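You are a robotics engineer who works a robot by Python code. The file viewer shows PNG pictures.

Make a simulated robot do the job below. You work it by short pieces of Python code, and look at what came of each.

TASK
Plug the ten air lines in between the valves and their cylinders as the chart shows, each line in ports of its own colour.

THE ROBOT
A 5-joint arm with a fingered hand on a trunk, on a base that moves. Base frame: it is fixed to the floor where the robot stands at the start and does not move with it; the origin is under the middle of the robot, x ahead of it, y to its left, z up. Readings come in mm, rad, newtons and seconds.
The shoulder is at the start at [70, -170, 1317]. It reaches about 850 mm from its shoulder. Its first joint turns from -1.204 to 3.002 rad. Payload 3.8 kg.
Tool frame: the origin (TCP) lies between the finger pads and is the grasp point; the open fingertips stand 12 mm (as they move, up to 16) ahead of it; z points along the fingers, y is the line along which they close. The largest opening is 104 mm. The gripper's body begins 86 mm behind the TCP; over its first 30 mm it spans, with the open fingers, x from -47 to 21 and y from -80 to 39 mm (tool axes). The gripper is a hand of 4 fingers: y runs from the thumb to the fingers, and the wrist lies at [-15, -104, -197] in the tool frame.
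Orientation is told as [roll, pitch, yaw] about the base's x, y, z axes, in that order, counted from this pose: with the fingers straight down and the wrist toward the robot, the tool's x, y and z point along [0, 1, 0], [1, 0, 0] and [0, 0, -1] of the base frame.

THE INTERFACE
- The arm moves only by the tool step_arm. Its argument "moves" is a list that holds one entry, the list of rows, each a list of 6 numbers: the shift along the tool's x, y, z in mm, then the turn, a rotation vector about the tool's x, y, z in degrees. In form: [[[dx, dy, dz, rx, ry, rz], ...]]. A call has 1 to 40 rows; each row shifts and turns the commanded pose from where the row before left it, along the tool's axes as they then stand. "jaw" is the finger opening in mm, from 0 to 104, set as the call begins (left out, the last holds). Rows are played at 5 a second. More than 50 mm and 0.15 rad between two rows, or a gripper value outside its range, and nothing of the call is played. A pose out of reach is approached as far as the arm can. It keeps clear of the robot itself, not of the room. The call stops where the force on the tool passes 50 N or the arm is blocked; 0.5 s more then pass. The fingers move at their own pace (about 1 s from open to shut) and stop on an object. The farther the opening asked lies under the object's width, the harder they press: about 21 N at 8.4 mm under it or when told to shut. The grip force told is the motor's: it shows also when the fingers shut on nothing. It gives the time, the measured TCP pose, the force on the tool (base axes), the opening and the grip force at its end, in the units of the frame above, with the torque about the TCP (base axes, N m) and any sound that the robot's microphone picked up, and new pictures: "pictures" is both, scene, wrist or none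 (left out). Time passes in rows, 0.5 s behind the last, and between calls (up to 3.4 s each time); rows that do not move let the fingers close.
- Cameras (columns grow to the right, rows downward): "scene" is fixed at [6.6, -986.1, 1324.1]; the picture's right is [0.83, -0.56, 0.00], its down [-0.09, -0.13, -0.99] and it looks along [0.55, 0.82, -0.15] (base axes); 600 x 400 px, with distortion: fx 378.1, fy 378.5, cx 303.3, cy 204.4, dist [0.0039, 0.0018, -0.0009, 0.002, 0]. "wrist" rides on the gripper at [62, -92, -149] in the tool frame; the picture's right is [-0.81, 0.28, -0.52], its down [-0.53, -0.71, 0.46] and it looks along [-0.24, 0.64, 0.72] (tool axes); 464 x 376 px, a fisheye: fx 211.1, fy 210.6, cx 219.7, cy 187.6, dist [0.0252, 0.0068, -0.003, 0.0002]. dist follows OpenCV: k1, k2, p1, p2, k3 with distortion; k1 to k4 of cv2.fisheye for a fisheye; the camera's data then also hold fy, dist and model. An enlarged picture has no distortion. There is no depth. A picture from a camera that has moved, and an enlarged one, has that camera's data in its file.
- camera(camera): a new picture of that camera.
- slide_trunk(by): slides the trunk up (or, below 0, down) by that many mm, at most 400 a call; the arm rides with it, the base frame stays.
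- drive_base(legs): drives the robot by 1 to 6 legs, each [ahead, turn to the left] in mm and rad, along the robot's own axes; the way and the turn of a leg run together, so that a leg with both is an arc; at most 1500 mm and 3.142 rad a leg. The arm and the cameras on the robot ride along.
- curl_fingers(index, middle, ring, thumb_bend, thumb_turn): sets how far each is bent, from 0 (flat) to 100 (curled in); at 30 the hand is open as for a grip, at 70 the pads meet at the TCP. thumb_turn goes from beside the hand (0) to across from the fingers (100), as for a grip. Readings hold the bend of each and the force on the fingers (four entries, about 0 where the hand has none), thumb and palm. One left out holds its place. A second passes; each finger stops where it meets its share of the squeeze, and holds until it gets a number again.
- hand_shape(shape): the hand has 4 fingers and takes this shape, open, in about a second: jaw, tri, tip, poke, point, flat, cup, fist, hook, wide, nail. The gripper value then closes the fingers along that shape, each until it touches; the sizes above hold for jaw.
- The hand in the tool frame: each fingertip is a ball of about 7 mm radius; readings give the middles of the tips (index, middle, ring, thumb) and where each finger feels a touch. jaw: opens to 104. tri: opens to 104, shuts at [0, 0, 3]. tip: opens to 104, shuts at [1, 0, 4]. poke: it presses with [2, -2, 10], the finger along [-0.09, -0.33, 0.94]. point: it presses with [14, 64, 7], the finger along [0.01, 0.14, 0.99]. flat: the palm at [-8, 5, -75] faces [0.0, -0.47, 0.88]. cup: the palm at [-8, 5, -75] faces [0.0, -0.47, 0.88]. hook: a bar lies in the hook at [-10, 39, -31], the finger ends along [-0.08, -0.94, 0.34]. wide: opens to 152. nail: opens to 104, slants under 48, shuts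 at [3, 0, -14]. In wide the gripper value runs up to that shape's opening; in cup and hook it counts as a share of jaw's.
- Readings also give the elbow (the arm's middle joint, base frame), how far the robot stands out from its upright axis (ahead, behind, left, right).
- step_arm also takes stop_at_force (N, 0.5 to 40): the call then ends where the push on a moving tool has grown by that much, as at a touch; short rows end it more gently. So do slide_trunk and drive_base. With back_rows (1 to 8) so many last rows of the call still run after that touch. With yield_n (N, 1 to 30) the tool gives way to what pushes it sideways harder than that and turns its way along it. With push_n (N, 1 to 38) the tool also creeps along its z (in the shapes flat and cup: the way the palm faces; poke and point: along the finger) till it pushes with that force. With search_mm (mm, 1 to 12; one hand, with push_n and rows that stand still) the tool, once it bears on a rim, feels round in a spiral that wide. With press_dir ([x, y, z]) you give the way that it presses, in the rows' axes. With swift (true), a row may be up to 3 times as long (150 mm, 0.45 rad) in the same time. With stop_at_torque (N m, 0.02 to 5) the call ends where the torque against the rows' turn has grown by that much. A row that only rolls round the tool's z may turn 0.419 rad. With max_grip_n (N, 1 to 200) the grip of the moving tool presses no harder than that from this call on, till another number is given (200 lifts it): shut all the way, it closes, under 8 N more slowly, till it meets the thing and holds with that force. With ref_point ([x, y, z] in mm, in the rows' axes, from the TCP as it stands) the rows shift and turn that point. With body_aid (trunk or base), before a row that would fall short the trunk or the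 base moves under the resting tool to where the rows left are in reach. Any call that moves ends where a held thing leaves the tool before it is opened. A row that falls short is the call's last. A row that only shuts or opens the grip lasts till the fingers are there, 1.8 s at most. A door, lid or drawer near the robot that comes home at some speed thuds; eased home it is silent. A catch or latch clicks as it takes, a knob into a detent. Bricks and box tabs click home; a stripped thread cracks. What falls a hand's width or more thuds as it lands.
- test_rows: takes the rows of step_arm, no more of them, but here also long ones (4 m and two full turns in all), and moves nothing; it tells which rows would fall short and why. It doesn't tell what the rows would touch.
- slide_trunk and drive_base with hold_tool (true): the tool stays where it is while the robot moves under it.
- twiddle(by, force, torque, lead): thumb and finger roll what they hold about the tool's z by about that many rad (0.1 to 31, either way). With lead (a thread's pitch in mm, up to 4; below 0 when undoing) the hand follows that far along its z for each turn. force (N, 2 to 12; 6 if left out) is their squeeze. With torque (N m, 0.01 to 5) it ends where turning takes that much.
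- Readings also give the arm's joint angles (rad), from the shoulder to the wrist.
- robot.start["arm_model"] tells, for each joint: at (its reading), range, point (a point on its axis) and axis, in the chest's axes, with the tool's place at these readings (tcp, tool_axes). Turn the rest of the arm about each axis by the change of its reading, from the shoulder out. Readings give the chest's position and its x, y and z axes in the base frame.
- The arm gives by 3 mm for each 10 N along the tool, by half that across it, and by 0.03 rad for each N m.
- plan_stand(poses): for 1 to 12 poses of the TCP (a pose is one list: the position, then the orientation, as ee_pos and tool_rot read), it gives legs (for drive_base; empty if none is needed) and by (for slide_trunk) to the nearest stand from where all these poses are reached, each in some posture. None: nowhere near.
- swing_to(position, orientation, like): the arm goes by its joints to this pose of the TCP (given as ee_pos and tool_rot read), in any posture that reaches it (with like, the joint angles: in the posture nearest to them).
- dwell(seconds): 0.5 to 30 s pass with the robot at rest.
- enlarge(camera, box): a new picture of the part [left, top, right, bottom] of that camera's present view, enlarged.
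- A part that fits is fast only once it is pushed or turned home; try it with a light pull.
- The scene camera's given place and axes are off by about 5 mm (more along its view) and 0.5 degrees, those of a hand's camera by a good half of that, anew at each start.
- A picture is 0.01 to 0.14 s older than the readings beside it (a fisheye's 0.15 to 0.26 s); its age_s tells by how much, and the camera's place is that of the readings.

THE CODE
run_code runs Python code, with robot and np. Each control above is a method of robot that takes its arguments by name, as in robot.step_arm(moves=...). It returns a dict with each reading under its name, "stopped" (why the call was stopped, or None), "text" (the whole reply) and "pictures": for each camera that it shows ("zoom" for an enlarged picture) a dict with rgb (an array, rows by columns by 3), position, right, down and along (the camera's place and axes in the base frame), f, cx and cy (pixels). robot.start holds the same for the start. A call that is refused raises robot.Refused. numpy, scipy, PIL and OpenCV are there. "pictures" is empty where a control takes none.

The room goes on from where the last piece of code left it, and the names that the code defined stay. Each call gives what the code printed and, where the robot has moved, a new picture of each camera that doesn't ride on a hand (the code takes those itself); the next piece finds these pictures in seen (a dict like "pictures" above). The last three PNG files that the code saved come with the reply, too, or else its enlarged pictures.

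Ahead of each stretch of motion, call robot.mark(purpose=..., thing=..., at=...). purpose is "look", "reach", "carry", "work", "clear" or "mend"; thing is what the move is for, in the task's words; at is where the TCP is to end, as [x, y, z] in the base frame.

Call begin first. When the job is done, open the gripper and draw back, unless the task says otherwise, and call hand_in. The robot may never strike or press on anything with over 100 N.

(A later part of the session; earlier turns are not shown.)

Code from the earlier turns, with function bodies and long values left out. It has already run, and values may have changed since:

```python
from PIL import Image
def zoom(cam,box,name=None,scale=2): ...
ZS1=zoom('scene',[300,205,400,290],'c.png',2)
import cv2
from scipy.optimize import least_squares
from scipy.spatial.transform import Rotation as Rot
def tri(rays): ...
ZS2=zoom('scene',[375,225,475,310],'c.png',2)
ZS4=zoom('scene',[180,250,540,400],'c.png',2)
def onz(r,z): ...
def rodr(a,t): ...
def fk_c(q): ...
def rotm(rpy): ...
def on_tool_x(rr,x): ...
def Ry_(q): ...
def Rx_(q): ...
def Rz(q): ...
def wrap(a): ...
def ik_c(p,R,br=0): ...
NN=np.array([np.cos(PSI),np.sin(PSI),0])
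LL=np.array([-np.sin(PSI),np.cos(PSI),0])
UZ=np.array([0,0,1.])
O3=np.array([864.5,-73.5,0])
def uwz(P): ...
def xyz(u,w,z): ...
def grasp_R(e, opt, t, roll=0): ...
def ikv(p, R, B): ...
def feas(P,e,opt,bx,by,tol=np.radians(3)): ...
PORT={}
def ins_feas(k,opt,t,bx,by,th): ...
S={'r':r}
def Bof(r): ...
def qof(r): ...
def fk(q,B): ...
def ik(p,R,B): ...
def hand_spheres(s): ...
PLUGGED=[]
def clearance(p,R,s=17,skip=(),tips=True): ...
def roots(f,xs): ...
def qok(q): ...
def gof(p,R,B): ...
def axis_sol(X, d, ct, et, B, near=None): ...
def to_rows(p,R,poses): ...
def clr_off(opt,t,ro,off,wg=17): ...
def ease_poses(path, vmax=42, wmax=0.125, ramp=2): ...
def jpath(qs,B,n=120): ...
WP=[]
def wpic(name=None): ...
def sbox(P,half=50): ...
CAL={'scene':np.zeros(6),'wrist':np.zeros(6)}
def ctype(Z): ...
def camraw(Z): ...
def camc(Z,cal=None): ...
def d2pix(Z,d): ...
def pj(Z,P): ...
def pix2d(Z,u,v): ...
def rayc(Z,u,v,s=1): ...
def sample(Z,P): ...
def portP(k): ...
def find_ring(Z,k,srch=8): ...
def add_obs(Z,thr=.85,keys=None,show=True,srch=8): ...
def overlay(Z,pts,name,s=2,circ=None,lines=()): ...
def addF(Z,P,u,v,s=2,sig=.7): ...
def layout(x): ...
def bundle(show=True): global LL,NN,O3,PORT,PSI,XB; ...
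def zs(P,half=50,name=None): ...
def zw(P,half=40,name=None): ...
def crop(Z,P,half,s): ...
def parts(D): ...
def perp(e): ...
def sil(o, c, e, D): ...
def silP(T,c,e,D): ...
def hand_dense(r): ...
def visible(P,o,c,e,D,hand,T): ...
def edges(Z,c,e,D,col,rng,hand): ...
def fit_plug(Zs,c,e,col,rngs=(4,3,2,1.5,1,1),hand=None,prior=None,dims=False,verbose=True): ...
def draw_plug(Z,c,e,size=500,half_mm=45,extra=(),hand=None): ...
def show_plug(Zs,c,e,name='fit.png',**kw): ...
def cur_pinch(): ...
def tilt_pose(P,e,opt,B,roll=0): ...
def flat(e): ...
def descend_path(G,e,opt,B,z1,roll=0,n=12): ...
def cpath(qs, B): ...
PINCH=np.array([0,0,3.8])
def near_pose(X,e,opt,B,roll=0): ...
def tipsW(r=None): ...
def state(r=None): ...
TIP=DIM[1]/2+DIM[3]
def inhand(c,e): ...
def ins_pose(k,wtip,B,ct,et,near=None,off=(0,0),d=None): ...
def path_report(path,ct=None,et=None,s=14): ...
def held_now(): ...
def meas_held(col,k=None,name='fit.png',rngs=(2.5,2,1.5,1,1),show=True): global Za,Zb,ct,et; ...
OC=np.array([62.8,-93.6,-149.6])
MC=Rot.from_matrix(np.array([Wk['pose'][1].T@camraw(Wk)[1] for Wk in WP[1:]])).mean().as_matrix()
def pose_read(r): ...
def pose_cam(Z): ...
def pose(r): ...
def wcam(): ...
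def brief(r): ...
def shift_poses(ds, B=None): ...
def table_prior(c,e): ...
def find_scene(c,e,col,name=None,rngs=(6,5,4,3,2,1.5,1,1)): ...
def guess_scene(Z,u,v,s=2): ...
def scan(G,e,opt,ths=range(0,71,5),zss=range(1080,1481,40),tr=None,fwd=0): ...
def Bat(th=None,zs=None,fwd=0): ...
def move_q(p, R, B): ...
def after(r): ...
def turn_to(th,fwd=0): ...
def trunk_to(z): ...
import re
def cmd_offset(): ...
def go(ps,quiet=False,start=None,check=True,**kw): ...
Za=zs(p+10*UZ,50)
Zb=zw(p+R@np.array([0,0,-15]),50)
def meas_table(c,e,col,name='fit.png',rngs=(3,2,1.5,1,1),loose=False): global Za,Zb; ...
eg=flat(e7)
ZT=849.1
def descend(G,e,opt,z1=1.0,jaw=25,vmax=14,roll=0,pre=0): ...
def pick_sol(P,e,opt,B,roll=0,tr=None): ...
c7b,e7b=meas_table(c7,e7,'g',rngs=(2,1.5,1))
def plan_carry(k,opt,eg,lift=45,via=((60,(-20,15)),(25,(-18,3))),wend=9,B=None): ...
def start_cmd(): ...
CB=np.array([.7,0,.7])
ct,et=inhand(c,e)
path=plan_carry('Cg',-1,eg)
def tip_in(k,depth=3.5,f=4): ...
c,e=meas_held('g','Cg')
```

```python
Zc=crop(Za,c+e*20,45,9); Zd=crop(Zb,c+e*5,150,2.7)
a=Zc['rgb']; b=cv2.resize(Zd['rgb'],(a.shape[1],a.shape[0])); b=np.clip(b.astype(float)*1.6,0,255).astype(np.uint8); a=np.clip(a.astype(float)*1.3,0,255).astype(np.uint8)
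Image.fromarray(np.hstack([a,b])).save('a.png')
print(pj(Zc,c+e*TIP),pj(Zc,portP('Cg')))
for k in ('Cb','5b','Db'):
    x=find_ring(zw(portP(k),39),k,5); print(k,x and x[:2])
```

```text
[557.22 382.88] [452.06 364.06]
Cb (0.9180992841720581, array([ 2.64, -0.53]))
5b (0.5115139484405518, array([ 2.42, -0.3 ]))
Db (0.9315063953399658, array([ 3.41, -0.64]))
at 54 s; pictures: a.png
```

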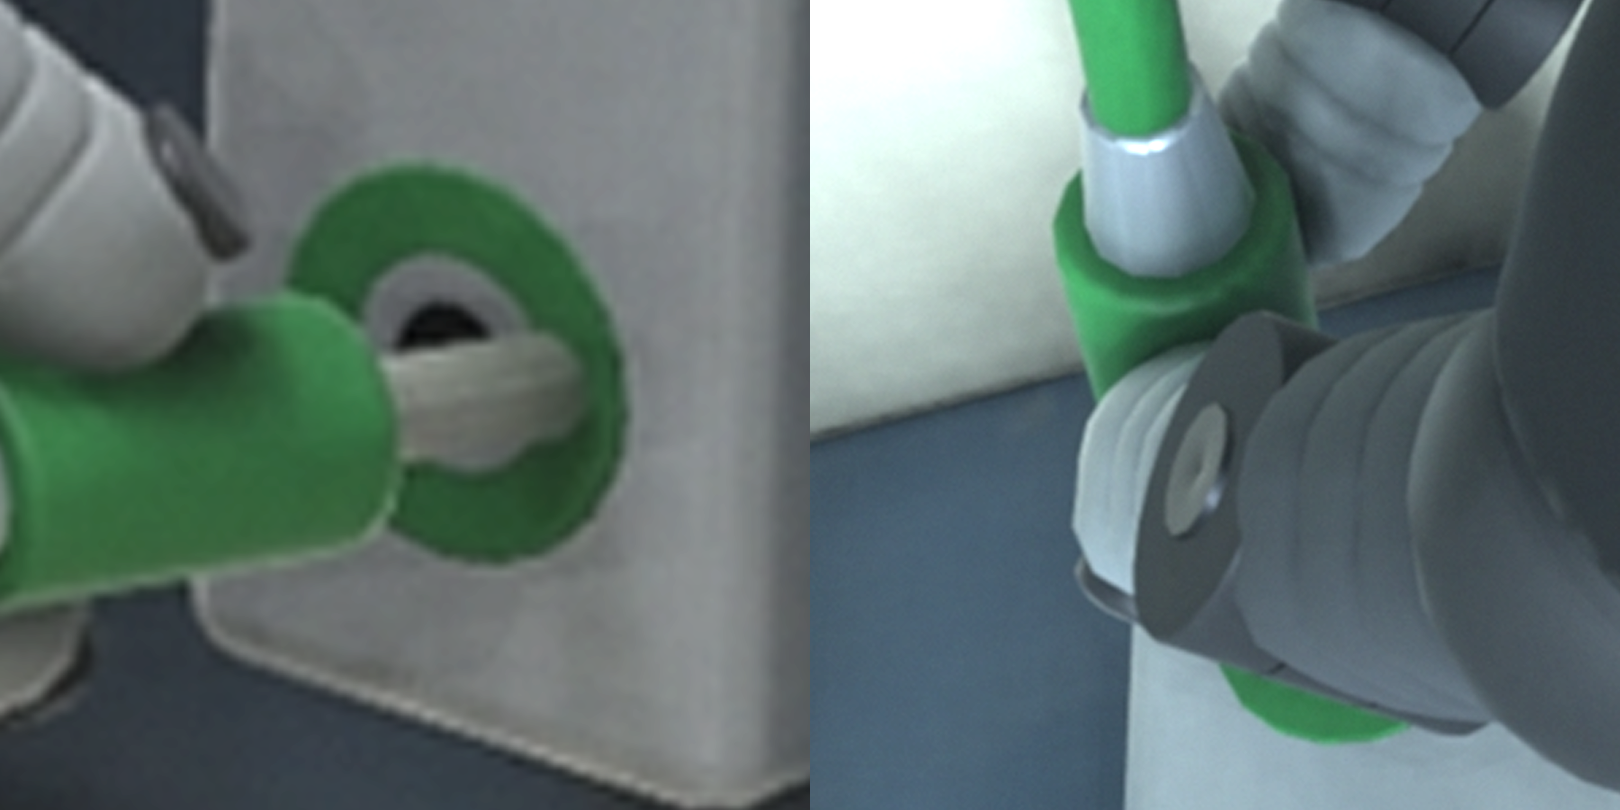

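```python
_zoom0=zoom
def zoom(cam,box,name=None,scale=2):
    Z=_zoom0(cam,box,name,scale)
    if cam=='wrist' and 'corr' in S['r']: Z['corr']=S['r']['corr']
    return Z
def camc(Z,cal=None):
    o,M=camraw(Z); c=(cal or CAL)[ctype(Z)]; o,M=o+M@c[:3],M@Rot.from_rotvec(c[3:]).as_matrix()
    if 'corr' in Z: o=o+Z['corr'][:3]; M=Rot.from_rotvec(Z['corr'][3:]).as_matrix()@M
    return o,M
def pose(r):
    W=r.get('W') or r.get('pictures',{}).get('wrist')
    if W is None: return pose_read(r)
    o,M=camraw(W); k=r.get('corr',np.zeros(6)); R=Rot.from_rotvec(k[3:]).as_matrix()@M@MC.T; return o+k[:3]-R@OC,R
def Braw(r):
    c=r['chest position']; ax=np.array(r['chest axes']); return np.array([c[0],c[1],np.arctan2(ax[0][1],ax[0][0]),c[2]])
def Bof(r):
    B=Braw(r); d=pose(r)[0]-fk(qof(r),B)[0]; return B+np.array([d[0],d[1],0,d[2]])
def locate(maxn=4,verbose=True):
    r=S['r']; r.pop('corr',None); Wc=wcam(); o,M=camc(Wc); C,rad=hand_dense(r); cand=[]
    for k in PORT:
        if k in PLUGGED: continue
        P=portP(k); d=P-o; L=np.linalg.norm(d); d/=L; u,v=pj(Wc,P); ang=np.degrees(np.arccos(d@M[:,2]))
        if ang>58 or not(12<u<452 and 12<v<364) or d@NN<.3: continue
        t=np.clip((C-o)@d,30,L); 
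        if (np.linalg.norm(C-o-np.outer(t,d),axis=1)<rad*.8+8*t/L).any(): continue
        cand.append((L*(1+ang/100),k))
    obs=[]
    for _,k in sorted(cand)[:8]:
        Z=zw(portP(k),39); x=find_ring(Z,k,8)
        if x and x[0]>.86: obs.append((k,camc(Z)[1]@x[2],x[1]))
        if len(obs)>=maxn: break
    prev=S.get('corr',np.zeros(6))
    def res(x):
        Rr=Rot.from_rotvec(x[3:]).as_matrix(); return np.concatenate([np.cross(portP(k)-o-x[:3],Rr@d)/.15 for k,d,_ in obs]+[(x[:3]-prev[:3])/2,x[3:]/.0025])
    x=least_squares(res,np.zeros(6),x_scale=[1,1,1,.005,.005,.005],loss='soft_l1',f_scale=2).x; r['corr']=S['corr']=x
    if verbose: print('   locate',[(k,np.round(f,1).tolist()) for k,_,f in obs],'corr(u,w,z)',np.array([x[:3]@LL,-x[:3]@NN,x[2]]),np.degrees(x[3:]),'res',np.round(abs(res(x)[:-6]).max()*.15,2) if obs else None)
    return len(obs)
def cmd_offset():
    t=robot.test_rows(moves=[[[0,0,0,0,0,0]]])['text']; F=np.array(eval(re.search(r'\(base frame\): (\[\[.*\]\])',t).group(1)))
    p,R=pose(S['r']); return (F-(p+np.array(S['r']['fingertips'])@R.T)).mean(0)
locate(); print('cmd off',cmd_offset(),'read-pose',pose_read(S['r'])[0]-pose(S['r'])[0],'B',Bof(S['r'])-Braw(S['r']))
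c,e=meas_held('g','Cg',rngs=(3,2,1.5,1,1))
```

```text
locate [('Cb', [2.6, -0.5]), ('Db', [3.4, -0.6])] corr(u,w,z) [-1.98  1.4   0.95] [-0.05 -0.01 -0.04] res 0.02
cmd off [ 0.23 -1.53  1.35] read-pose [-0.36  0.19  0.11] B [ 0.97  0.81  0.   -1.33]
  fit c [ 858.24 -247.62  908.64] uwz [-179.23   29.86  908.64] e(u,w,z) [-0.25, -0.967, -0.04] n [64, 33] med 0.1 sd [0.22 0.1  0.08 0.34 0.2 ]
   ct [ 1.96 -3.55 10.12] et [-0.65 -0.06  0.75] tilt 49.0 tip err(u,w,z) [-7.15  0.16  0.97]
at 54 s; pictures: scene, fit.png
```

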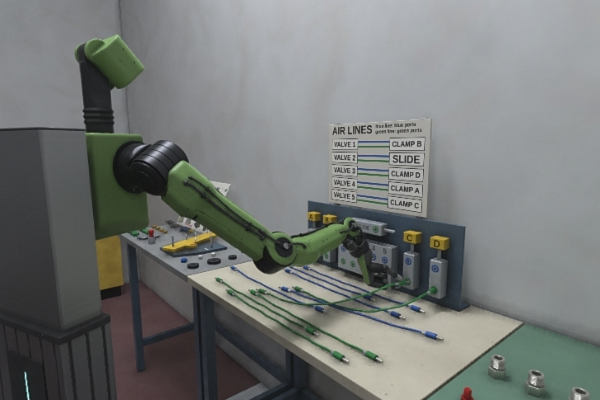

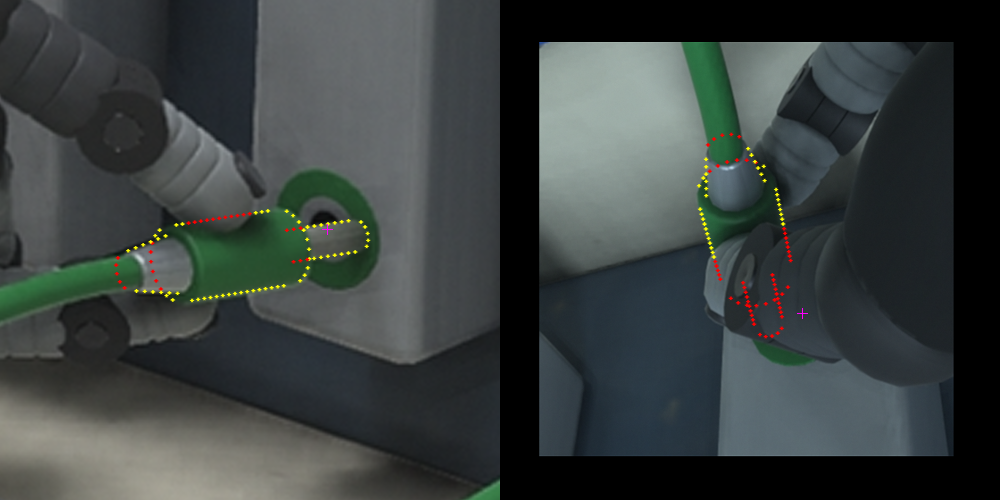

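```python
def tip_in(k,depth=3.5,f=3,back=2.5):
    c,e=held_now(); T=uwz(c+e*TIP)-np.array([PORT[k][0],0,PORT[k][1]]); eu=np.array([e@LL,-e@NN,e[2]]); a=-T-eu*back; ds=[]
    if T[1]<1.2: ds.append(-eu*back)
    n=max(1,int(np.ceil(np.linalg.norm(a)/4.5))); a0=ds[0] if ds else np.zeros(3); ds+=[a0+(a-a0)*(i+1)/n for i in range(n)]+[-T-eu*.5,-T+eu*depth/2,-T+eu*depth]
    r=go(shift_poses(ds),stop_at_force=f); state(); return r
r=tip_in('Cg',3); locate(); c,e=meas_held('g','Cg')
```

```text
t 55.5 stop: None uwz [-163.67   28.84  909.27] F(u,w,z) [-0.62 -0.13 -0.3 ] w 8.8 gf 5.7 q [ 0.56  0.62  1.06 -1.29 -1.93] zs 1272.7 {}
   err(u,w,z) [-0.9  -2.15  1.95] deg [ 0.05  0.25 -0.12] 6 rows
   tips [1.6, 2.0, 1.9] [1.1, -9.7, 1.8] ff [0.0, 0.0, 0.1, 0.0, 0.0, 0.0] bend [71.0, 100.0, 100.0, 65.0, 100.0] touch None T [-0.02, 0.02, 0.02]
   locate [('Cb', [0.7, -0.5]), ('Db', [0.7, -0.6])] corr(u,w,z) [-0.47  1.04 -0.73] [-0.01  0.02  0.04] res 0.03
  fit c [ 863.13 -242.36  907.84] uwz [-174.54   24.43  907.84] e(u,w,z) [-0.162, -0.983, -0.081] n [23, 3] med 0.13 sd [1.04 0.69 0.5  0.63 0.4 ]
   ct [ 1.27 -2.89 11.4 ] et [-0.71  0.    0.7 ] tilt 44.8 tip err(u,w,z) [ 0.23 -5.76 -1.09]
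at 56 s; pictures: scene, fit.png
```

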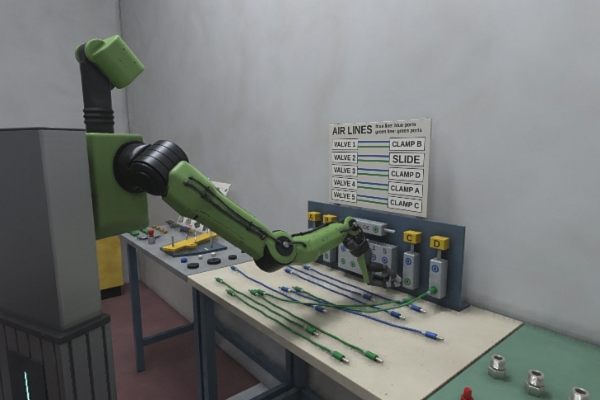

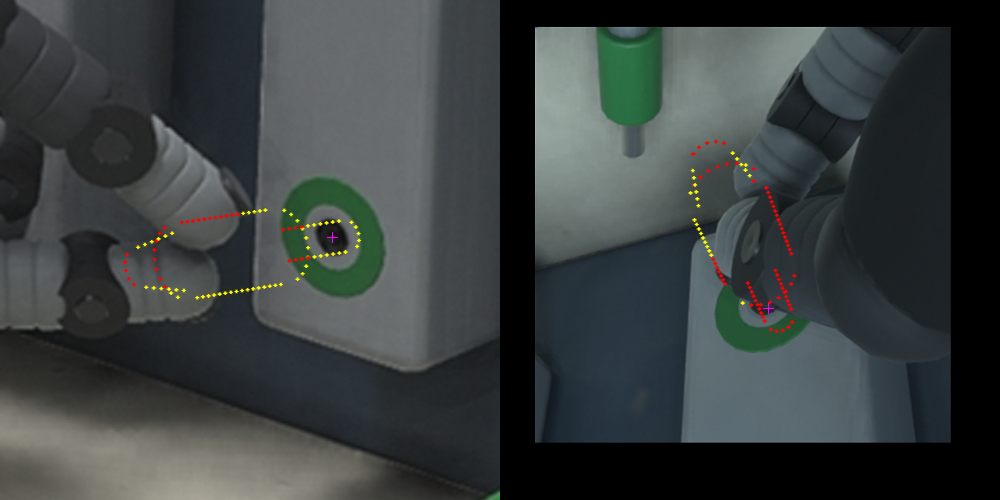

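```python
print(S['r']['text'])
ZA=zoom('scene',[280,250,480,380],'a.png',2); W=wpic('w.png')
```

```text
clock: 55.5
ee_pos: [858.0, -231.4, 910.3]
tool_rot: [-0.542, 1.238, 1.739]
contact_force: [0.2, -0.6, -0.3]
torque: [-0.02, 0.02, 0.02]
gripper_width: 8.8
grasp_force: 5.7
shape: tip
bend: [71.0, 100.0, 100.0, 65.0, 100.0]
finger forces: [0.0, 0.0, 0.1, 0.0, 0.0, 0.0]
fingertips: [[1.6, 2.0, 1.9], [-8.5, -1.9, -57.7], [-25.6, -3.8, -65.6], [1.1, -9.7, 1.8]]
joint angles: [0.564, 0.62, 0.0, 1.063, 0.0, -1.293, -1.927]
elbow: [468.8, -168.1, 1053.0]
joints allow a turn about the tool's z of: [0.0, 0.0]
trunk travel left (down, up): [-725.0, 215.0]
robot x, y, heading: [74.3, 27.8, 0.528]
stands out: [584.0, 272.0, 309.0, 635.0]
chest position: [72.9, 26.8, 1272.7]
chest axes: [[0.8654, 0.5011, -0.0003], [-0.5011, 0.8654, 0.0002], [0.0003, 0.0, 1.0]]
at 56 s; pictures: a.png, w.png
```

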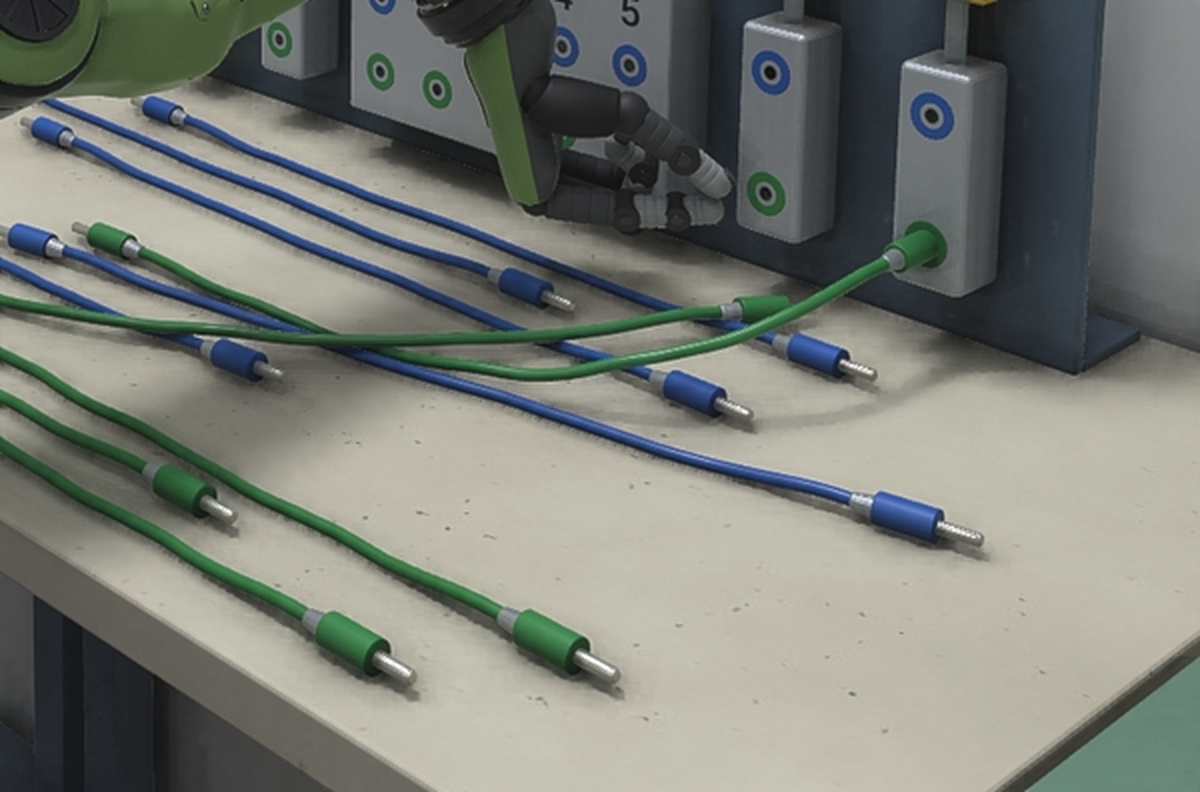

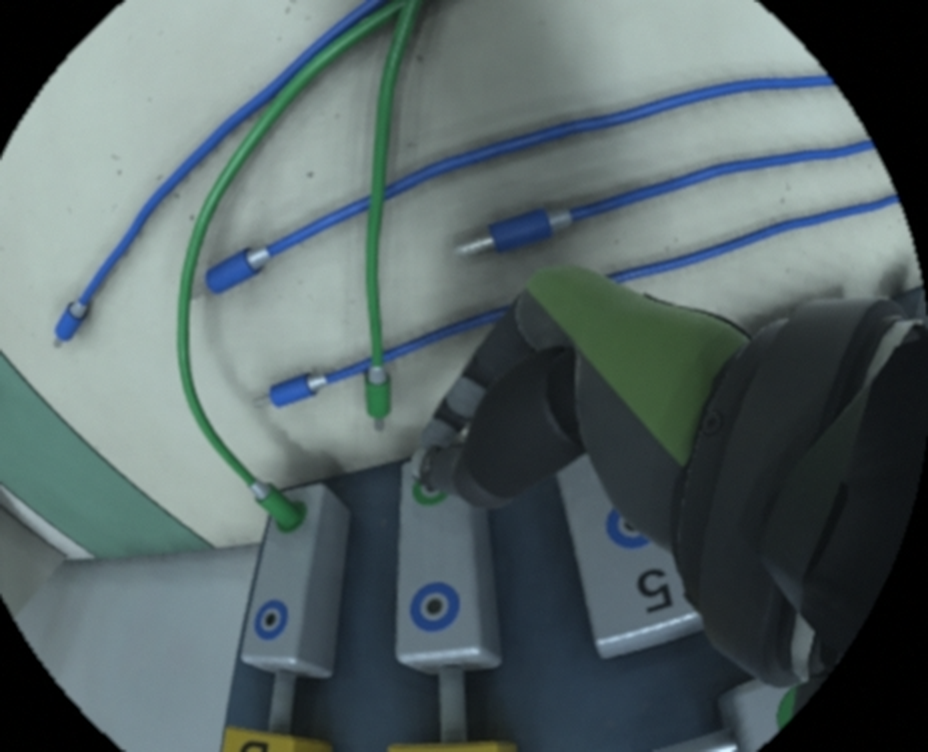

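```python
g,_=tri([rayc(ZA,762,307,2),rayc(WP[-1],378,398,2)]); print(uwz(g))
cD,eD=meas_table(g,NN-.35*LL,'g',loose=True,rngs=(4,3,2,1.5,1,1))
ZA2=zoom('scene',[205,250,325,330],'a.png',2)
def topview(Z,name,z=None,ur=(480,-420),wr=(-50,440),res=.8,grid=True):
    z=ZT+5 if z is None else z
    U,Wv=np.meshgrid(np.arange(ur[0],ur[1],-res),np.arange(wr[0],wr[1],res)); P=O3+U[...,None]*LL-Wv[...,None]*NN+z*UZ
    im=None
    for Zk in Z:
        uv=pj(Zk,P); H,Wd=Zk['rgb'].shape[:2]; m=(uv[...,0]>1)&(uv[...,1]>1)&(uv[...,0]<Wd-2)&(uv[...,1]<H-2); s=sample(Zk,P)
        if im is None: im=np.zeros_like(s)
        im[m]=s[m]
    im=im.copy()
    if grid:
        for u in range(-400,481,100):
            x=int((ur[0]-u)/res); cv2.line(im,(x,0),(x,im.shape[0]),(120,60,60),1); cv2.putText(im,str(u),(x+2,12),0,.45,(255,255,0),1)
        for w in range(0,441,100):
            y=int((w-wr[0])/res); cv2.line(im,(0,y),(im.shape[1],y),(120,60,60),1); cv2.putText(im,str(w),(2,y-2),0,.45,(255,255,0),1)
    Image.fromarray(im).save(name)
def survey(name='top.png'):
    Zs=[zoom('scene',b) for b in ([180,215,540,400],[300,290,460,396],[300,235,450,335],[190,240,320,326])]; topview(Zs,name); return Zs
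SV=survey()
```

```text
[-199.75   29.44  859.89]
  fit c [ 858.08 -267.46  858.72] uwz [-198.94   32.19  858.72] e(u,w,z) [-0.441, -0.892, -0.097] n [47, 73] med 0.1 sd [0.16 0.07 0.09 0.14 0.21]
at 56 s; pictures: fit.png, a.png, top.png
```

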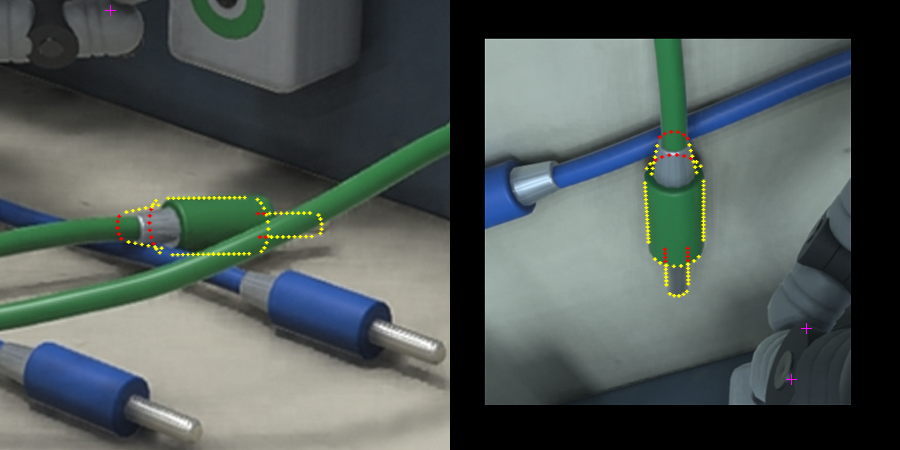

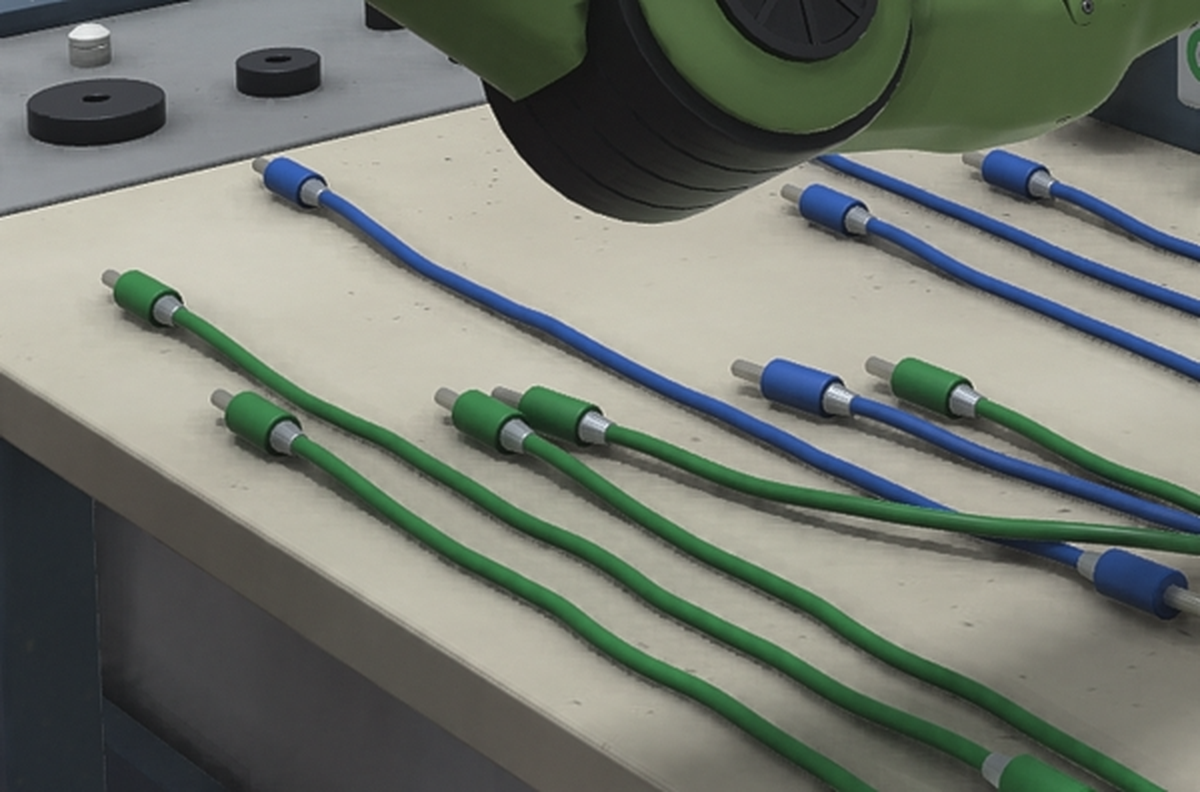

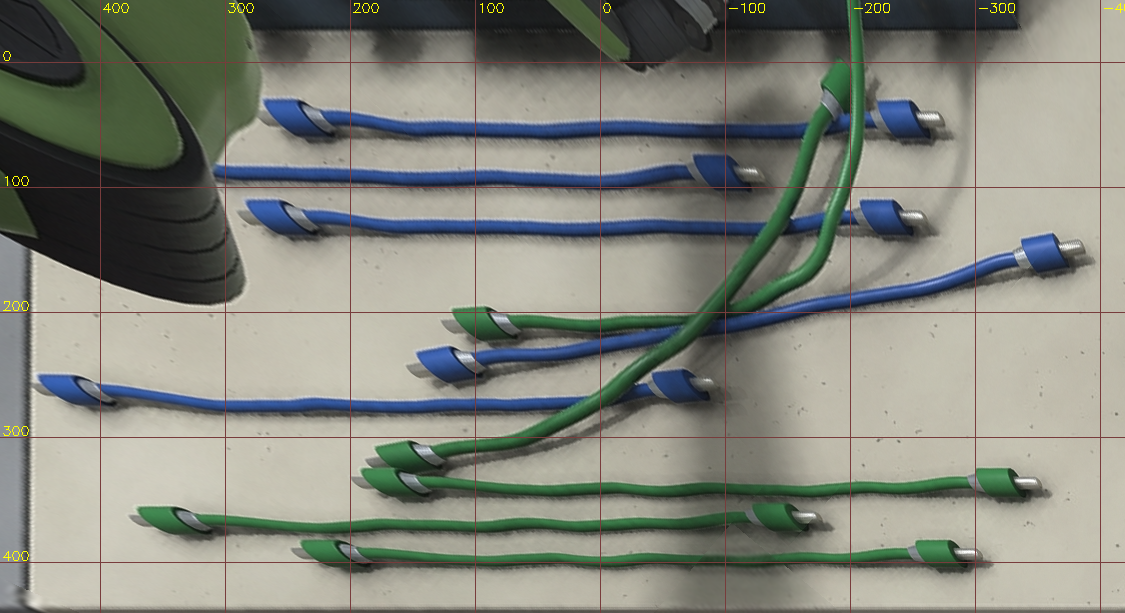

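```python
print(uwz(onz(rayc(ZS4,932,465,2),ZT)),uwz(onz(rayc(ZS4,430,294,2),ZT)))
scan(cD-1.5*eD,eD,1,ths=range(20,91,5),tr=(15,55),zss=range(1040,1481,40))
scan(cD-1.5*eD,eD,-1,ths=range(-20,91,5),tr=(15,60),zss=range(1040,1481,40))
scan(cD-1.5*eD,eD,1,ths=range(20,91,5),tr=(15,55),zss=range(1040,1481,40),fwd=80)
```

```text
[-326.58  -41.48  849.1 ] [326.24 -36.43 849.1 ]
opt 1 zs:  1040  1080  1120  1160  1200  1240  1280  1320  1360  1400  1440  1480
th  45        .    23    21    21 23/55 27/47     .     .     .     .     .     .
th  50       19    17    16    16    18     .    53     .     .     .     .     .
opt -1 zs:  1040  1080  1120  1160  1200  1240  1280  1320  1360  1400  1440  1480
th  40        .     .     .     .     .    60     .     .     .     .     .     .
th  45        .     .     .     .     .     .    57     .     .     .     .     .
th  50        .     .     .     .     .     .    48    58     .     .     .     .
th  55        .     .     .     .     .     .    44    53     .     .     .     .
opt 1 zs:  1040  1080  1120  1160  1200  1240  1280  1320  1360  1400  1440  1480
th  35        .     .     .     .    50    43 18/35     .     .     .     .     .
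th  40        .     .     .     .     .     .    50    43 24/32     .     .     .
th  45        .     .     .     .     .     .     .     .    45     .     .     .
th  50        .     .     .     .     .     .     .     .     .    44     .     .
at 56 s; pictures: none, as the robot has not moved
```

```python
def options(G,e,opt,k,ths,zss,rolls=(0,),tr=None,fwd=0):
    for th in ths:
        for z in zss:
            B=Bat(th,z,fwd)
            for ro in rolls:
                for t,q,p,R in pick_sol(G,e,opt,B,np.radians(ro),tr):
                    s=''
                    if k:
                        for w in (45,16):
                            x=axis_sol(xyz(PORT[k][0],w,PORT[k][1]),NN,PINCH,R.T@e,B); x.sort(key=lambda y:y[1][3])
                            s+=f' | roll {np.degrees(x[0][0]):.0f} q {x[0][1]} clr {np.round(clearance(x[0][2],x[0][3],14))}' if x and w==16 else ('' if x else ' | none')
                    print(th,z,ro,f't {np.degrees(t):.0f}',q,np.round(clearance(p,R,24)),s)
options(cD-1.5*eD,eD,1,'Cg',(36,39,42,45,48),(1230,1272),(-8,-4,0),(20,48))
```

```text
45 1230 0 t 25 [ 0.62  0.94  0.6  -1.52  2.13] [-24.  17.  35.]  | roll -16 q [ 0.19  1.04  1.17 -1.5   2.04] clr [-0. 60. 58.]
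48 1230 -4 t 25 [ 0.56  0.98  0.59 -1.52  2.16] [-24.  18.  37.]  | roll -21 q [ 0.07  1.09  1.18 -1.51  2.13] clr [ 1. 57. 61.]
48 1230 0 t 21 [ 0.7   0.99  0.42 -1.46  2.06] [-24.  17.  33.]  | roll -20 q [ 0.16  1.07  1.12 -1.54  2.02] clr [-12.  59.  61.]
48 1272 0 t 26 [ 0.61  0.94  0.41 -1.34  2.19] [-24.  17.  36.]  | roll -17 q [ 0.08  1.04  1.09 -1.4   2.17] clr [ 3. 59. 59.]
at 56 s; pictures: none, as the robot has not moved
```

```python
def box_d(u,w,z,b):
    return np.sqrt(np.maximum(np.maximum(b[0]-u,u-b[1]),0)**2+np.maximum(np.maximum(b[2]-z,z-b[3]),0)**2+np.maximum(w-b[4],0)**2)+np.minimum(np.maximum(np.maximum(np.maximum(b[0]-u,u-b[1]),np.maximum(b[2]-z,z-b[3])),w-b[4]),0)
Zp=ZS1
def onface(Z,u,v,w=0,s=2):
    o,d=rayc(Z,u,v,s); return uwz(o+d*((xyz(0,w,0)-o)@NN)/(d@NN))
for n,(Z,u,v) in {'valveTL':(ZS1,495,285),'valveBR':(ZS1,978,738),'slideTL':(ZS1,580,130),'slideBR':(ZS1,888,289),'cylC_TL':(ZS2,404,262),'cylC_BR':(ZS2,486,602),'yelC_TL':(ZS2,403,62),'yelC_BR':(ZS2,512,176)}.items(): print(n,onface(Z,u,v))
print('plate top',onface(ZS2,975,10,-39))
BOX=[(-120,120,882,1004,0),(-72,72,1026,1068,0),(-125,-70,1041,1054,-12),(-330,330,800,1420,-37)]+[(u-20,u+20,885,995,0) for u in (270,180,-180,-270)]+[(u-25,u+25,1025,1062,0) for u in (270,180,-180,-270)]+[(u-7,u+7,990,1030,-12) for u in (270,180,-180,-270)]
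def hand_spheres(s):
    h=s/2
    L=[(0,h+6,4,7),(1,h+13,-12,8),(3,h/2+21,-24,8),(5,h/2+26,-36,9),(9,31,-58,9.5),(12,29,-80,11),
       (0,-h-6,3,7.5),(0,-h-16,-18,10),(1,-h/2-27,-35,10),(3,-h/3-35,-52,12),(3,-45,-80,18),
       (-9,-4,-47,7),(-11,4,-31,8),(-12,19,-32,8),(-14,32,-33,9),(-25,-7,-55,7),(-27,1,-39,8),(-30,15,-39,8),(-33,28,-39,9),(-35,29,-60,9.5),(-36,28,-85,11),
       (-30,0,-92,17),(-30,-30,-105,17),(5,0,-92,17),(-13,-40,-112,34),(-15,-70,-152,36),(-15,-104,-197,48),(65,-100,-158,20),(38,-92,-160,14)]
    return np.array(L,float)
def clearance(p,R,s=17,skip=(),who=False):
    H=hand_spheres(s); C=p+H[:,:3]@R.T; rad=H[:,3]; d=C-O3; u=d@LL; w=-d@NN; z=C[:,2]
    wall=np.min([box_d(u,w,z,b) for b in BOX],0)-rad; tab=z-ZT-rad; tab[[0,6]]+=100; pl=np.full(len(H),99.)
    for k in PLUGGED:
        if k in skip: continue
        uu,zz=PORT[k]; pl=np.minimum(pl,np.sqrt((u-uu)**2+(z-zz)**2+np.maximum(w-30,0)**2)-7-rad)
    if who: return (int(wall.argmin()),int(tab.argmin()),int(pl.argmin()))
    return float(wall.min()),float(tab.min()),float(pl.min())
for f in (40,70):
    print('fwd',f); options(cD-1.5*eD,eD,1,'Cg',(32,35,38,41,44),(1272,1310),(0,5),(30,48),fwd=f)
```

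```text
valveTL [115.38  -0.   996.46]
valveBR [-118.33   -0.    879.37]
slideTL [  71.44   -0.   1064.37]
slideBR [ -74.71   -0.   1029.83]
cylC_TL [-163.44   -0.    992.38]
cylC_BR [-199.55   -0.    885.79]
yelC_TL [-160.25   -0.   1059.2 ]
yelC_BR [-202.64   -0.   1029.37]
plate top [-331.01  -39.   1098.7 ]
fwd 40
38 1272 5 t 44 [ 0.23  0.86  1.09 -1.45  2.58] [24. 11. 48.]  | roll -5 q [-0.08  1.03  1.4  -1.23  2.51] clr [ 9. 59. 50.]
38 1310 5 t 36 [ 0.37  0.8   0.84 -1.37  2.43] [ 9. 14. 43.]  | roll -5 q [ 0.05  0.93  1.25 -1.23  2.3 ] clr [ 9. 63. 51.]
41 1272 0 t 42 [ 0.19  0.89  1.06 -1.48  2.57] [14. 15. 48.]  | roll -9 q [-0.17  1.08  1.4  -1.27  2.56] clr [ 9. 59. 53.]
41 1310 5 t 45 [ 0.18  0.85  0.97 -1.33  2.67] [25. 11. 49.]  | roll -3 q [-0.17  1.02  1.31 -1.12  2.63] clr [ 9. 57. 49.]
44 1310 0 t 43 [ 0.15  0.88  0.93 -1.36  2.64] [15. 15. 48.]  | roll -7 q [-0.25  1.06  1.3  -1.16  2.67] clr [ 9. 60. 52.]
fwd 70
32 1272 5 t 34 [ 0.36  0.78  1.09 -1.55  2.35] [ 6. 14. 42.]  | roll -5 q [ 0.11  0.91  1.43 -1.37  2.18] clr [ 9. 63. 52.]
35 1272 5 t 44 [ 0.16  0.85  1.21 -1.49  2.6 ] [25. 11. 49.]  | roll -4 q [-0.13  1.03  1.5  -1.24  2.54] clr [ 9. 58. 50.]
35 1310 5 t 38 [ 0.26  0.79  1.02 -1.42  2.49] [16. 13. 45.]  | roll -4 q [-0.03  0.93  1.37 -1.23  2.37] clr [ 9. 63. 50.]
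38 1272 0 t 43 [ 0.12  0.89  1.19 -1.52  2.6 ] [15. 14. 48.]  | roll -8 q [-0.23  1.09  1.5  -1.28  2.6 ] clr [ 9. 60. 52.]
38 1310 0 t 35 [ 0.26  0.83  0.96 -1.46  2.44] [ 3. 16. 43.]  | roll -8 q [-0.08  0.97  1.35 -1.29  2.37] clr [ 9. 62. 53.]
38 1310 5 t 45 [ 0.11  0.84  1.11 -1.38  2.69] [25. 10. 49.]  | roll -2 q [-0.22  1.03  1.41 -1.13  2.67] clr [ 9. 56. 49.]
41 1310 0 t 44 [ 0.07  0.87  1.08 -1.41  2.68] [17. 14. 49.]  | roll -6 q [-0.31  1.08  1.41 -1.17  2.73] clr [ 9. 59. 51.]
at 56 s; pictures: none, as the robot has not moved
```

```python
GD=cD-1.5*eD; B2=Bat(41,None,40); B2[:2]=Bof(S['r'])[:2]+40*np.array([np.cos(np.radians(35.5)),np.sin(np.radians(35.5))])
t,qg,pg,Rg=pick_sol(GD,eD,1,B2,np.radians(1),(30,50))[0]; print(np.degrees(t),qg)
qh=move_q(pg-Rg[:,2]*60+75*UZ,Rg,B2); B=Bof(S['r']); p,R=pose(S['r'])
q1_=move_q(p-35*NN+15*LL+35*UZ,R,B); qm=(q1_+qh)/2; pm,Rm=fk(qm,B); qm=move_q(pm-50*NN+30*UZ,Rm,B)
path=cpath([qof(S['r']),q1_,qm,qh],B); path_report(path,s=26); print(np.round([uwz(p) for p,R in path[::15]]+[uwz(path[-1][0])]).tolist())
for f in (0,.5,1): Bf=B+(B2-B)*f; print(uwz(fk(qh,Bf)[0]),clearance(*fk(qh,Bf),26))
ps=ease_poses(path,wmax=.14); print(len(ps))
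```

```text
44.88950436661867 [ 0.16  0.9   1.08 -1.46  2.62]
min clr wall 16 table 29 plugs 84
[[-164.0, 30.0, 908.0], [-152.0, 72.0, 943.0], [-179.0, 131.0, 942.0], [-204.0, 191.0, 944.0], [-216.0, 225.0, 944.0], [-223.0, 223.0, 946.0], [-240.0, 205.0, 951.0], [-274.0, 188.0, 964.0], [-320.0, 187.0, 982.0]]
[-320.35  187.04  982.37] (140.63210486091145, 132.2076763196858, 99.0)
[-251.78  124.7   982.37] (102.17267051545701, 132.2076763196858, 98.28902019612568)
[-179.19   68.17  982.37] (49.14388634500183, 132.2076763196858, 99.0)
36
at 56 s; pictures: none, as the robot has not moved
```

```python
robot.mark(purpose='mend',thing='dropped green plug',at=[float(x) for x in pg])
r=go(ps,jaw=24,max_grip_n=200); r=turn_to(41,40); locate()
cD,eD=meas_table(cD,eD,'g',loose=True); GD=cD-1.5*eD; B=Bof(S['r'])
for ro in (-2,0,2,4): print(ro,[(round(np.degrees(x[0])),x[1],np.round(clearance(x[2],x[3],22))) for x in pick_sol(GD,eD,1,B,np.radians(ro),(30,50))])
W=wpic('w.png')
```

```text
t 63.8 stop: None uwz [-321.74  189.31  978.19] F(u,w,z) [ 0.02  0.2  -0.6 ] w 25.0 gf 0.1 q [ 0.1   1.04  1.45 -1.93  2.62] zs 1272.7 {}
   err(u,w,z) [-1.38  2.27 -4.17] deg [ 0.13 -0.1  -0.1 ] 36 rows
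t 65.2 stop: None uwz [-184.3    71.99  979.1 ] F(u,w,z) [0.23 0.28 0.1 ] w 25.0 gf 0.0 q [ 0.1   1.04  1.45 -1.93  2.62] zs 1272.3 {}
   B [104.177, 50.105, 0.709, 1270.243]
   locate [('5b', [1.4, 1.2])] corr(u,w,z) [-1.13  0.34 -0.35] [-0.01 -0.01 -0.  ] res 0.0
  fit c [ 860.89 -268.01  858.43] uwz [-199.79   29.46  858.43] e(u,w,z) [-0.429, -0.9, -0.079] n [58, 80] med 0.07 sd [0.09 0.06 0.06 0.13 0.15]
-2 []
0 [(40, array([ 0.24,  0.89,  1.01, -1.46,  2.5 ]), array([11., 15., 44.]))]
2 [(44, array([ 0.17,  0.9 ,  1.07, -1.43,  2.62]), array([23., 11., 47.]))]
4 [(48, array([ 0.12,  0.91,  1.11, -1.4 ,  2.71]), array([24.,  7., 49.]))]
at 65 s; pictures: scene, fit.png, w.png
```

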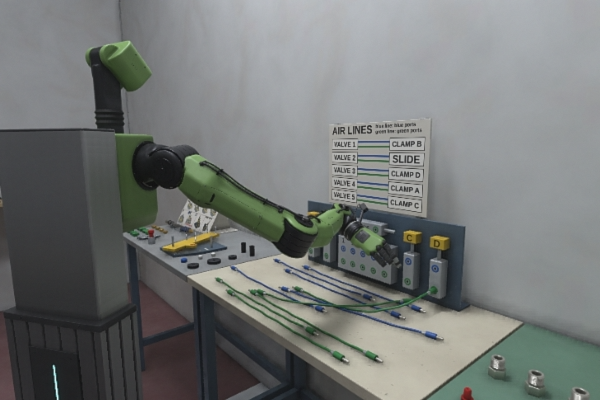

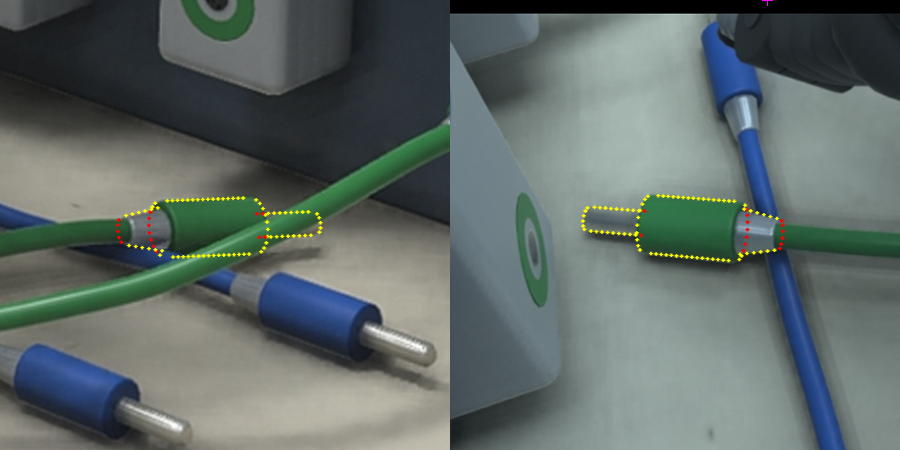

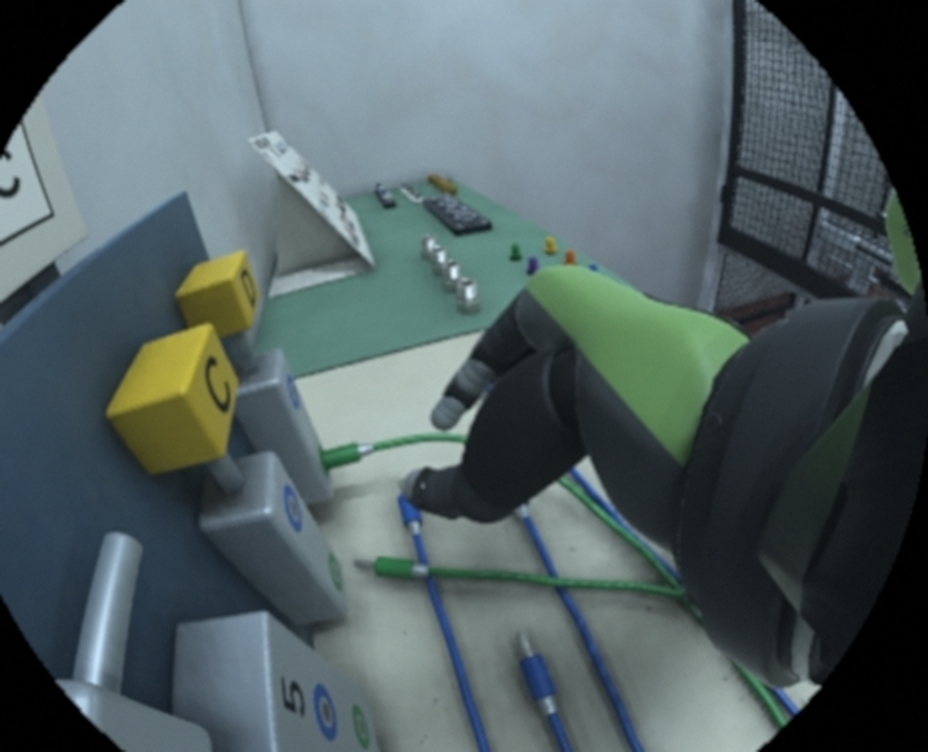

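```python
GD=cD-2.0*eD; t,qg,pg,Rg=pick_sol(GD+0.5*UZ,eD,1,B,np.radians(1),(30,50))[0]
qa=move_q(pg+14*UZ-4*Rg[:,2],Rg,B); qb=move_q(pg+40*UZ-25*Rg[:,2],Rg,B)
path=cpath([qof(S['r']),qb,qa],B); path_report(path,s=23); print(np.degrees(t))
r=go(ease_poses(path,vmax=30),jaw=23); locate()
cD,eD=meas_table(cD,eD,'g',loose=True); print(tipsW()-cD)
```

```text
min clr wall 16 table 31 plugs 46
42.406825632934506
t 66.9 stop: None uwz [-196.33   35.33  878.77] F(u,w,z) [ 0.   0.  -0.1] w 24.4 gf 0.1 q [ 0.18  0.92  1.11 -1.51  2.58] zs 1272.8 {}
   err(u,w,z) [ 0.43 -0.07 -0.33] deg [ 0.03 -0.01  0.1 ] 6 rows
   locate [('5b', [0.1, -1.0])] corr(u,w,z) [-0.13 -0.4  -0.11] [ 0.01 -0.01  0.  ] res 0.01
  fit c [ 861.26 -267.35  857.97] uwz [-199.17   29.02  857.97] e(u,w,z) [-0.428, -0.9, -0.081] n [46, 49] med 0.05 sd [0.09 0.08 0.07 0.16 0.15]
[[-10.29 -17.18  18.1 ]
 [  2.12  19.38  18.16]]
at 67 s; pictures: scene, fit.png
```

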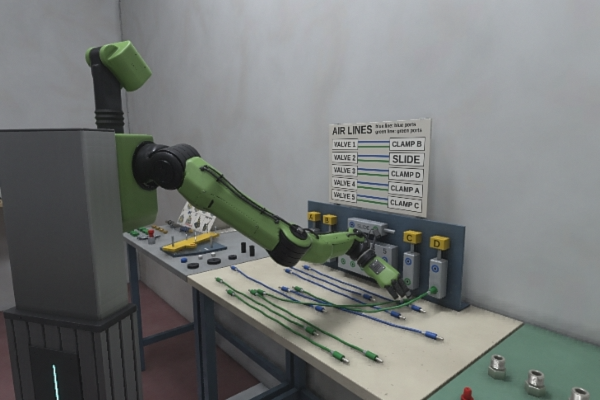

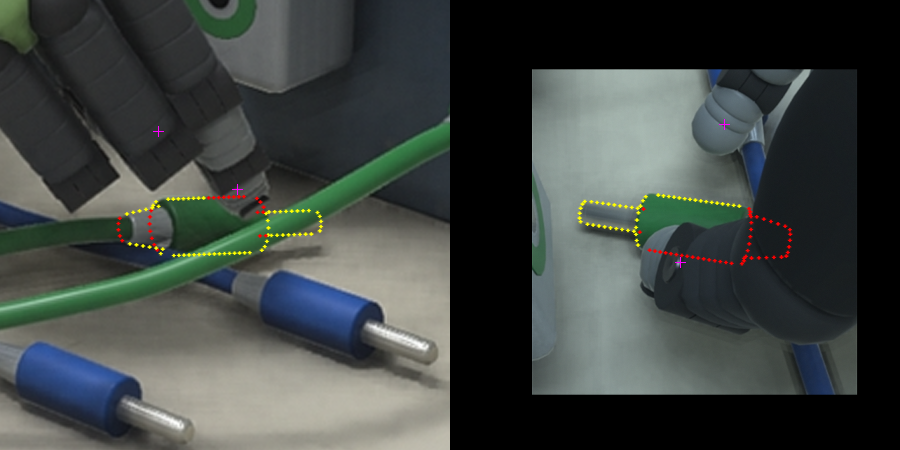

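```python
def rel_tips(c,e):
    a=np.cross(UZ,e); a/=np.linalg.norm(a); b=np.cross(e,a); d=tipsW()-c; return np.stack([d@e,d@a,d@b],1)
B=Bof(S['r']); GD=cD-1.5*eD; t,qg,pg,Rg=pick_sol(GD-0.3*UZ,eD,1,B,np.radians(1),(30,50))[0]
r=go(ease_poses(cpath([qof(S['r']),qg],B),vmax=8)); state(); locate(); print(rel_tips(cD,eD))
r=go([pose(S['r'])]*2,jaw=0,max_grip_n=8); state(); locate()
c,e=meas_table(cD,eD,'g',loose=True,rngs=(2,1.5,1)); ct,et=inhand(c,e); print(ct,et,rel_tips(c,e))
```

```text
t 68.4 stop: None uwz [-197.94   33.85  861.6 ] F(u,w,z) [-0.1   0.01 -0.1 ] w 24.4 gf 0.0 q [ 0.2   0.89  1.04 -1.45  2.56] zs 1272.8 {}
   err(u,w,z) [-0.19  1.42  0.52] deg [-0.13  0.02 -0.04] 5 rows
   tips [0.4, 19.5, 3.7] [0.0, -19.1, 3.1] ff [0.1, 0.0, 0.0, 0.0, 0.1, 0.0] bend [61.0, 93.0, 95.0, 61.0, 100.0] touch None T [-0.01, 0.0, 0.01]
   locate [] corr(u,w,z) [-0.13 -0.4  -0.11] [0. 0. 0.] res None
[[ -1.98 -20.37   0.37]
 [ -2.65  18.23   1.13]]
t 70.1 stop: None uwz [-197.72   33.77  861.59] F(u,w,z) [-0.27  0.33 -0.4 ] w 8.7 gf 8.4 q [ 0.2   0.89  1.04 -1.45  2.56] zs 1272.8 {}
   err(u,w,z) [0.35 0.33 0.1 ] deg [ 0.01  0.01 -0.01] 2 rows
   tips [0.8, 10.7, 3.9] [0.6, -13.3, 3.1] ff [6.9, 0.0, 0.0, 0.0, 6.7, 0.0] bend [66.0, 98.0, 100.0, 66.0, 100.0] touch [[0.8, 5.5, 3.7], None, None, [-2.0, -8.3, 3.9]] T [0.02, -0.01, 0.0]
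   locate [] corr(u,w,z) [-0.13 -0.4  -0.11] [0. 0. 0.] res None
  fit c [ 860.64 -266.75  857.53] uwz [-198.51   29.57  857.53] e(u,w,z) [-0.369, -0.926, -0.077] n [20, 45] med 0.07 sd [0.09 0.15 0.19 0.23 0.29]
[ 0.54 -0.98  5.4 ] [ 0.74 -0.06  0.67] [[ -1.56 -11.63   1.05]
 [ -0.68  12.35   2.  ]]
at 70 s; pictures: scene, fit.png
```

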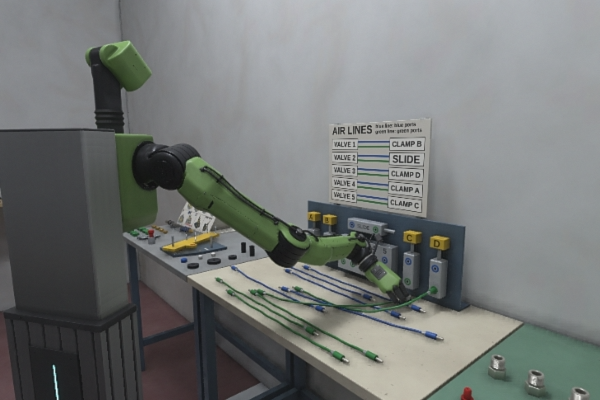

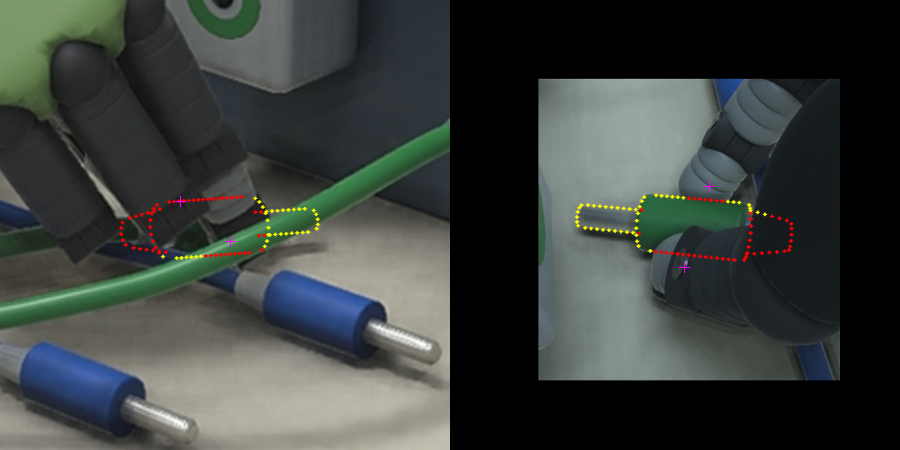

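```python
r=go(shift_poses([(0,0,-1.3),(0,0,-2.6),(0,0,-2.8)]),jaw=0,max_grip_n=1.5); state(); r['corr']=S['corr']
c,e=meas_table(c,e,'g',loose=True,rngs=(2,1.5,1)); ct,et=inhand(c,e); print(ct,et,rel_tips(c,e))
```

```text
t 71.2 stop: None uwz [-197.47   32.66  861.07] F(u,w,z) [-0.77 -0.62  3.7 ] w 12.2 gf 1.4 q [ 0.2   0.89  1.04 -1.44  2.56] zs 1272.8 {}
   err(u,w,z) [ 0.4  -0.72  2.4 ] deg [ 0.05 -0.02  0.15] 3 rows
   tips [1.8, 12.3, 3.3] [1.4, -14.6, 2.8] ff [4.1, 0.0, 0.0, 0.0, 1.6, 0.0] bend [65.0, 96.0, 98.0, 65.0, 100.0] touch [[-2.1, 10.2, 8.0], None, None, [0.0, -7.3, 3.9]] T [-0.06, -0.02, -0.02]
  fit c [ 862.   -266.47  856.87] uwz [-198.38   28.18  856.87] e(u,w,z) [-0.437, -0.896, -0.075] n [23, 52] med 0.06 sd [0.08 0.15 0.2  0.22 0.27]
[ 0.69 -0.96  5.7 ] [0.75 0.01 0.67] [[ -0.61 -13.31   2.27]
 [ -1.56  13.57   2.91]]
at 72 s; pictures: scene, fit.png
```

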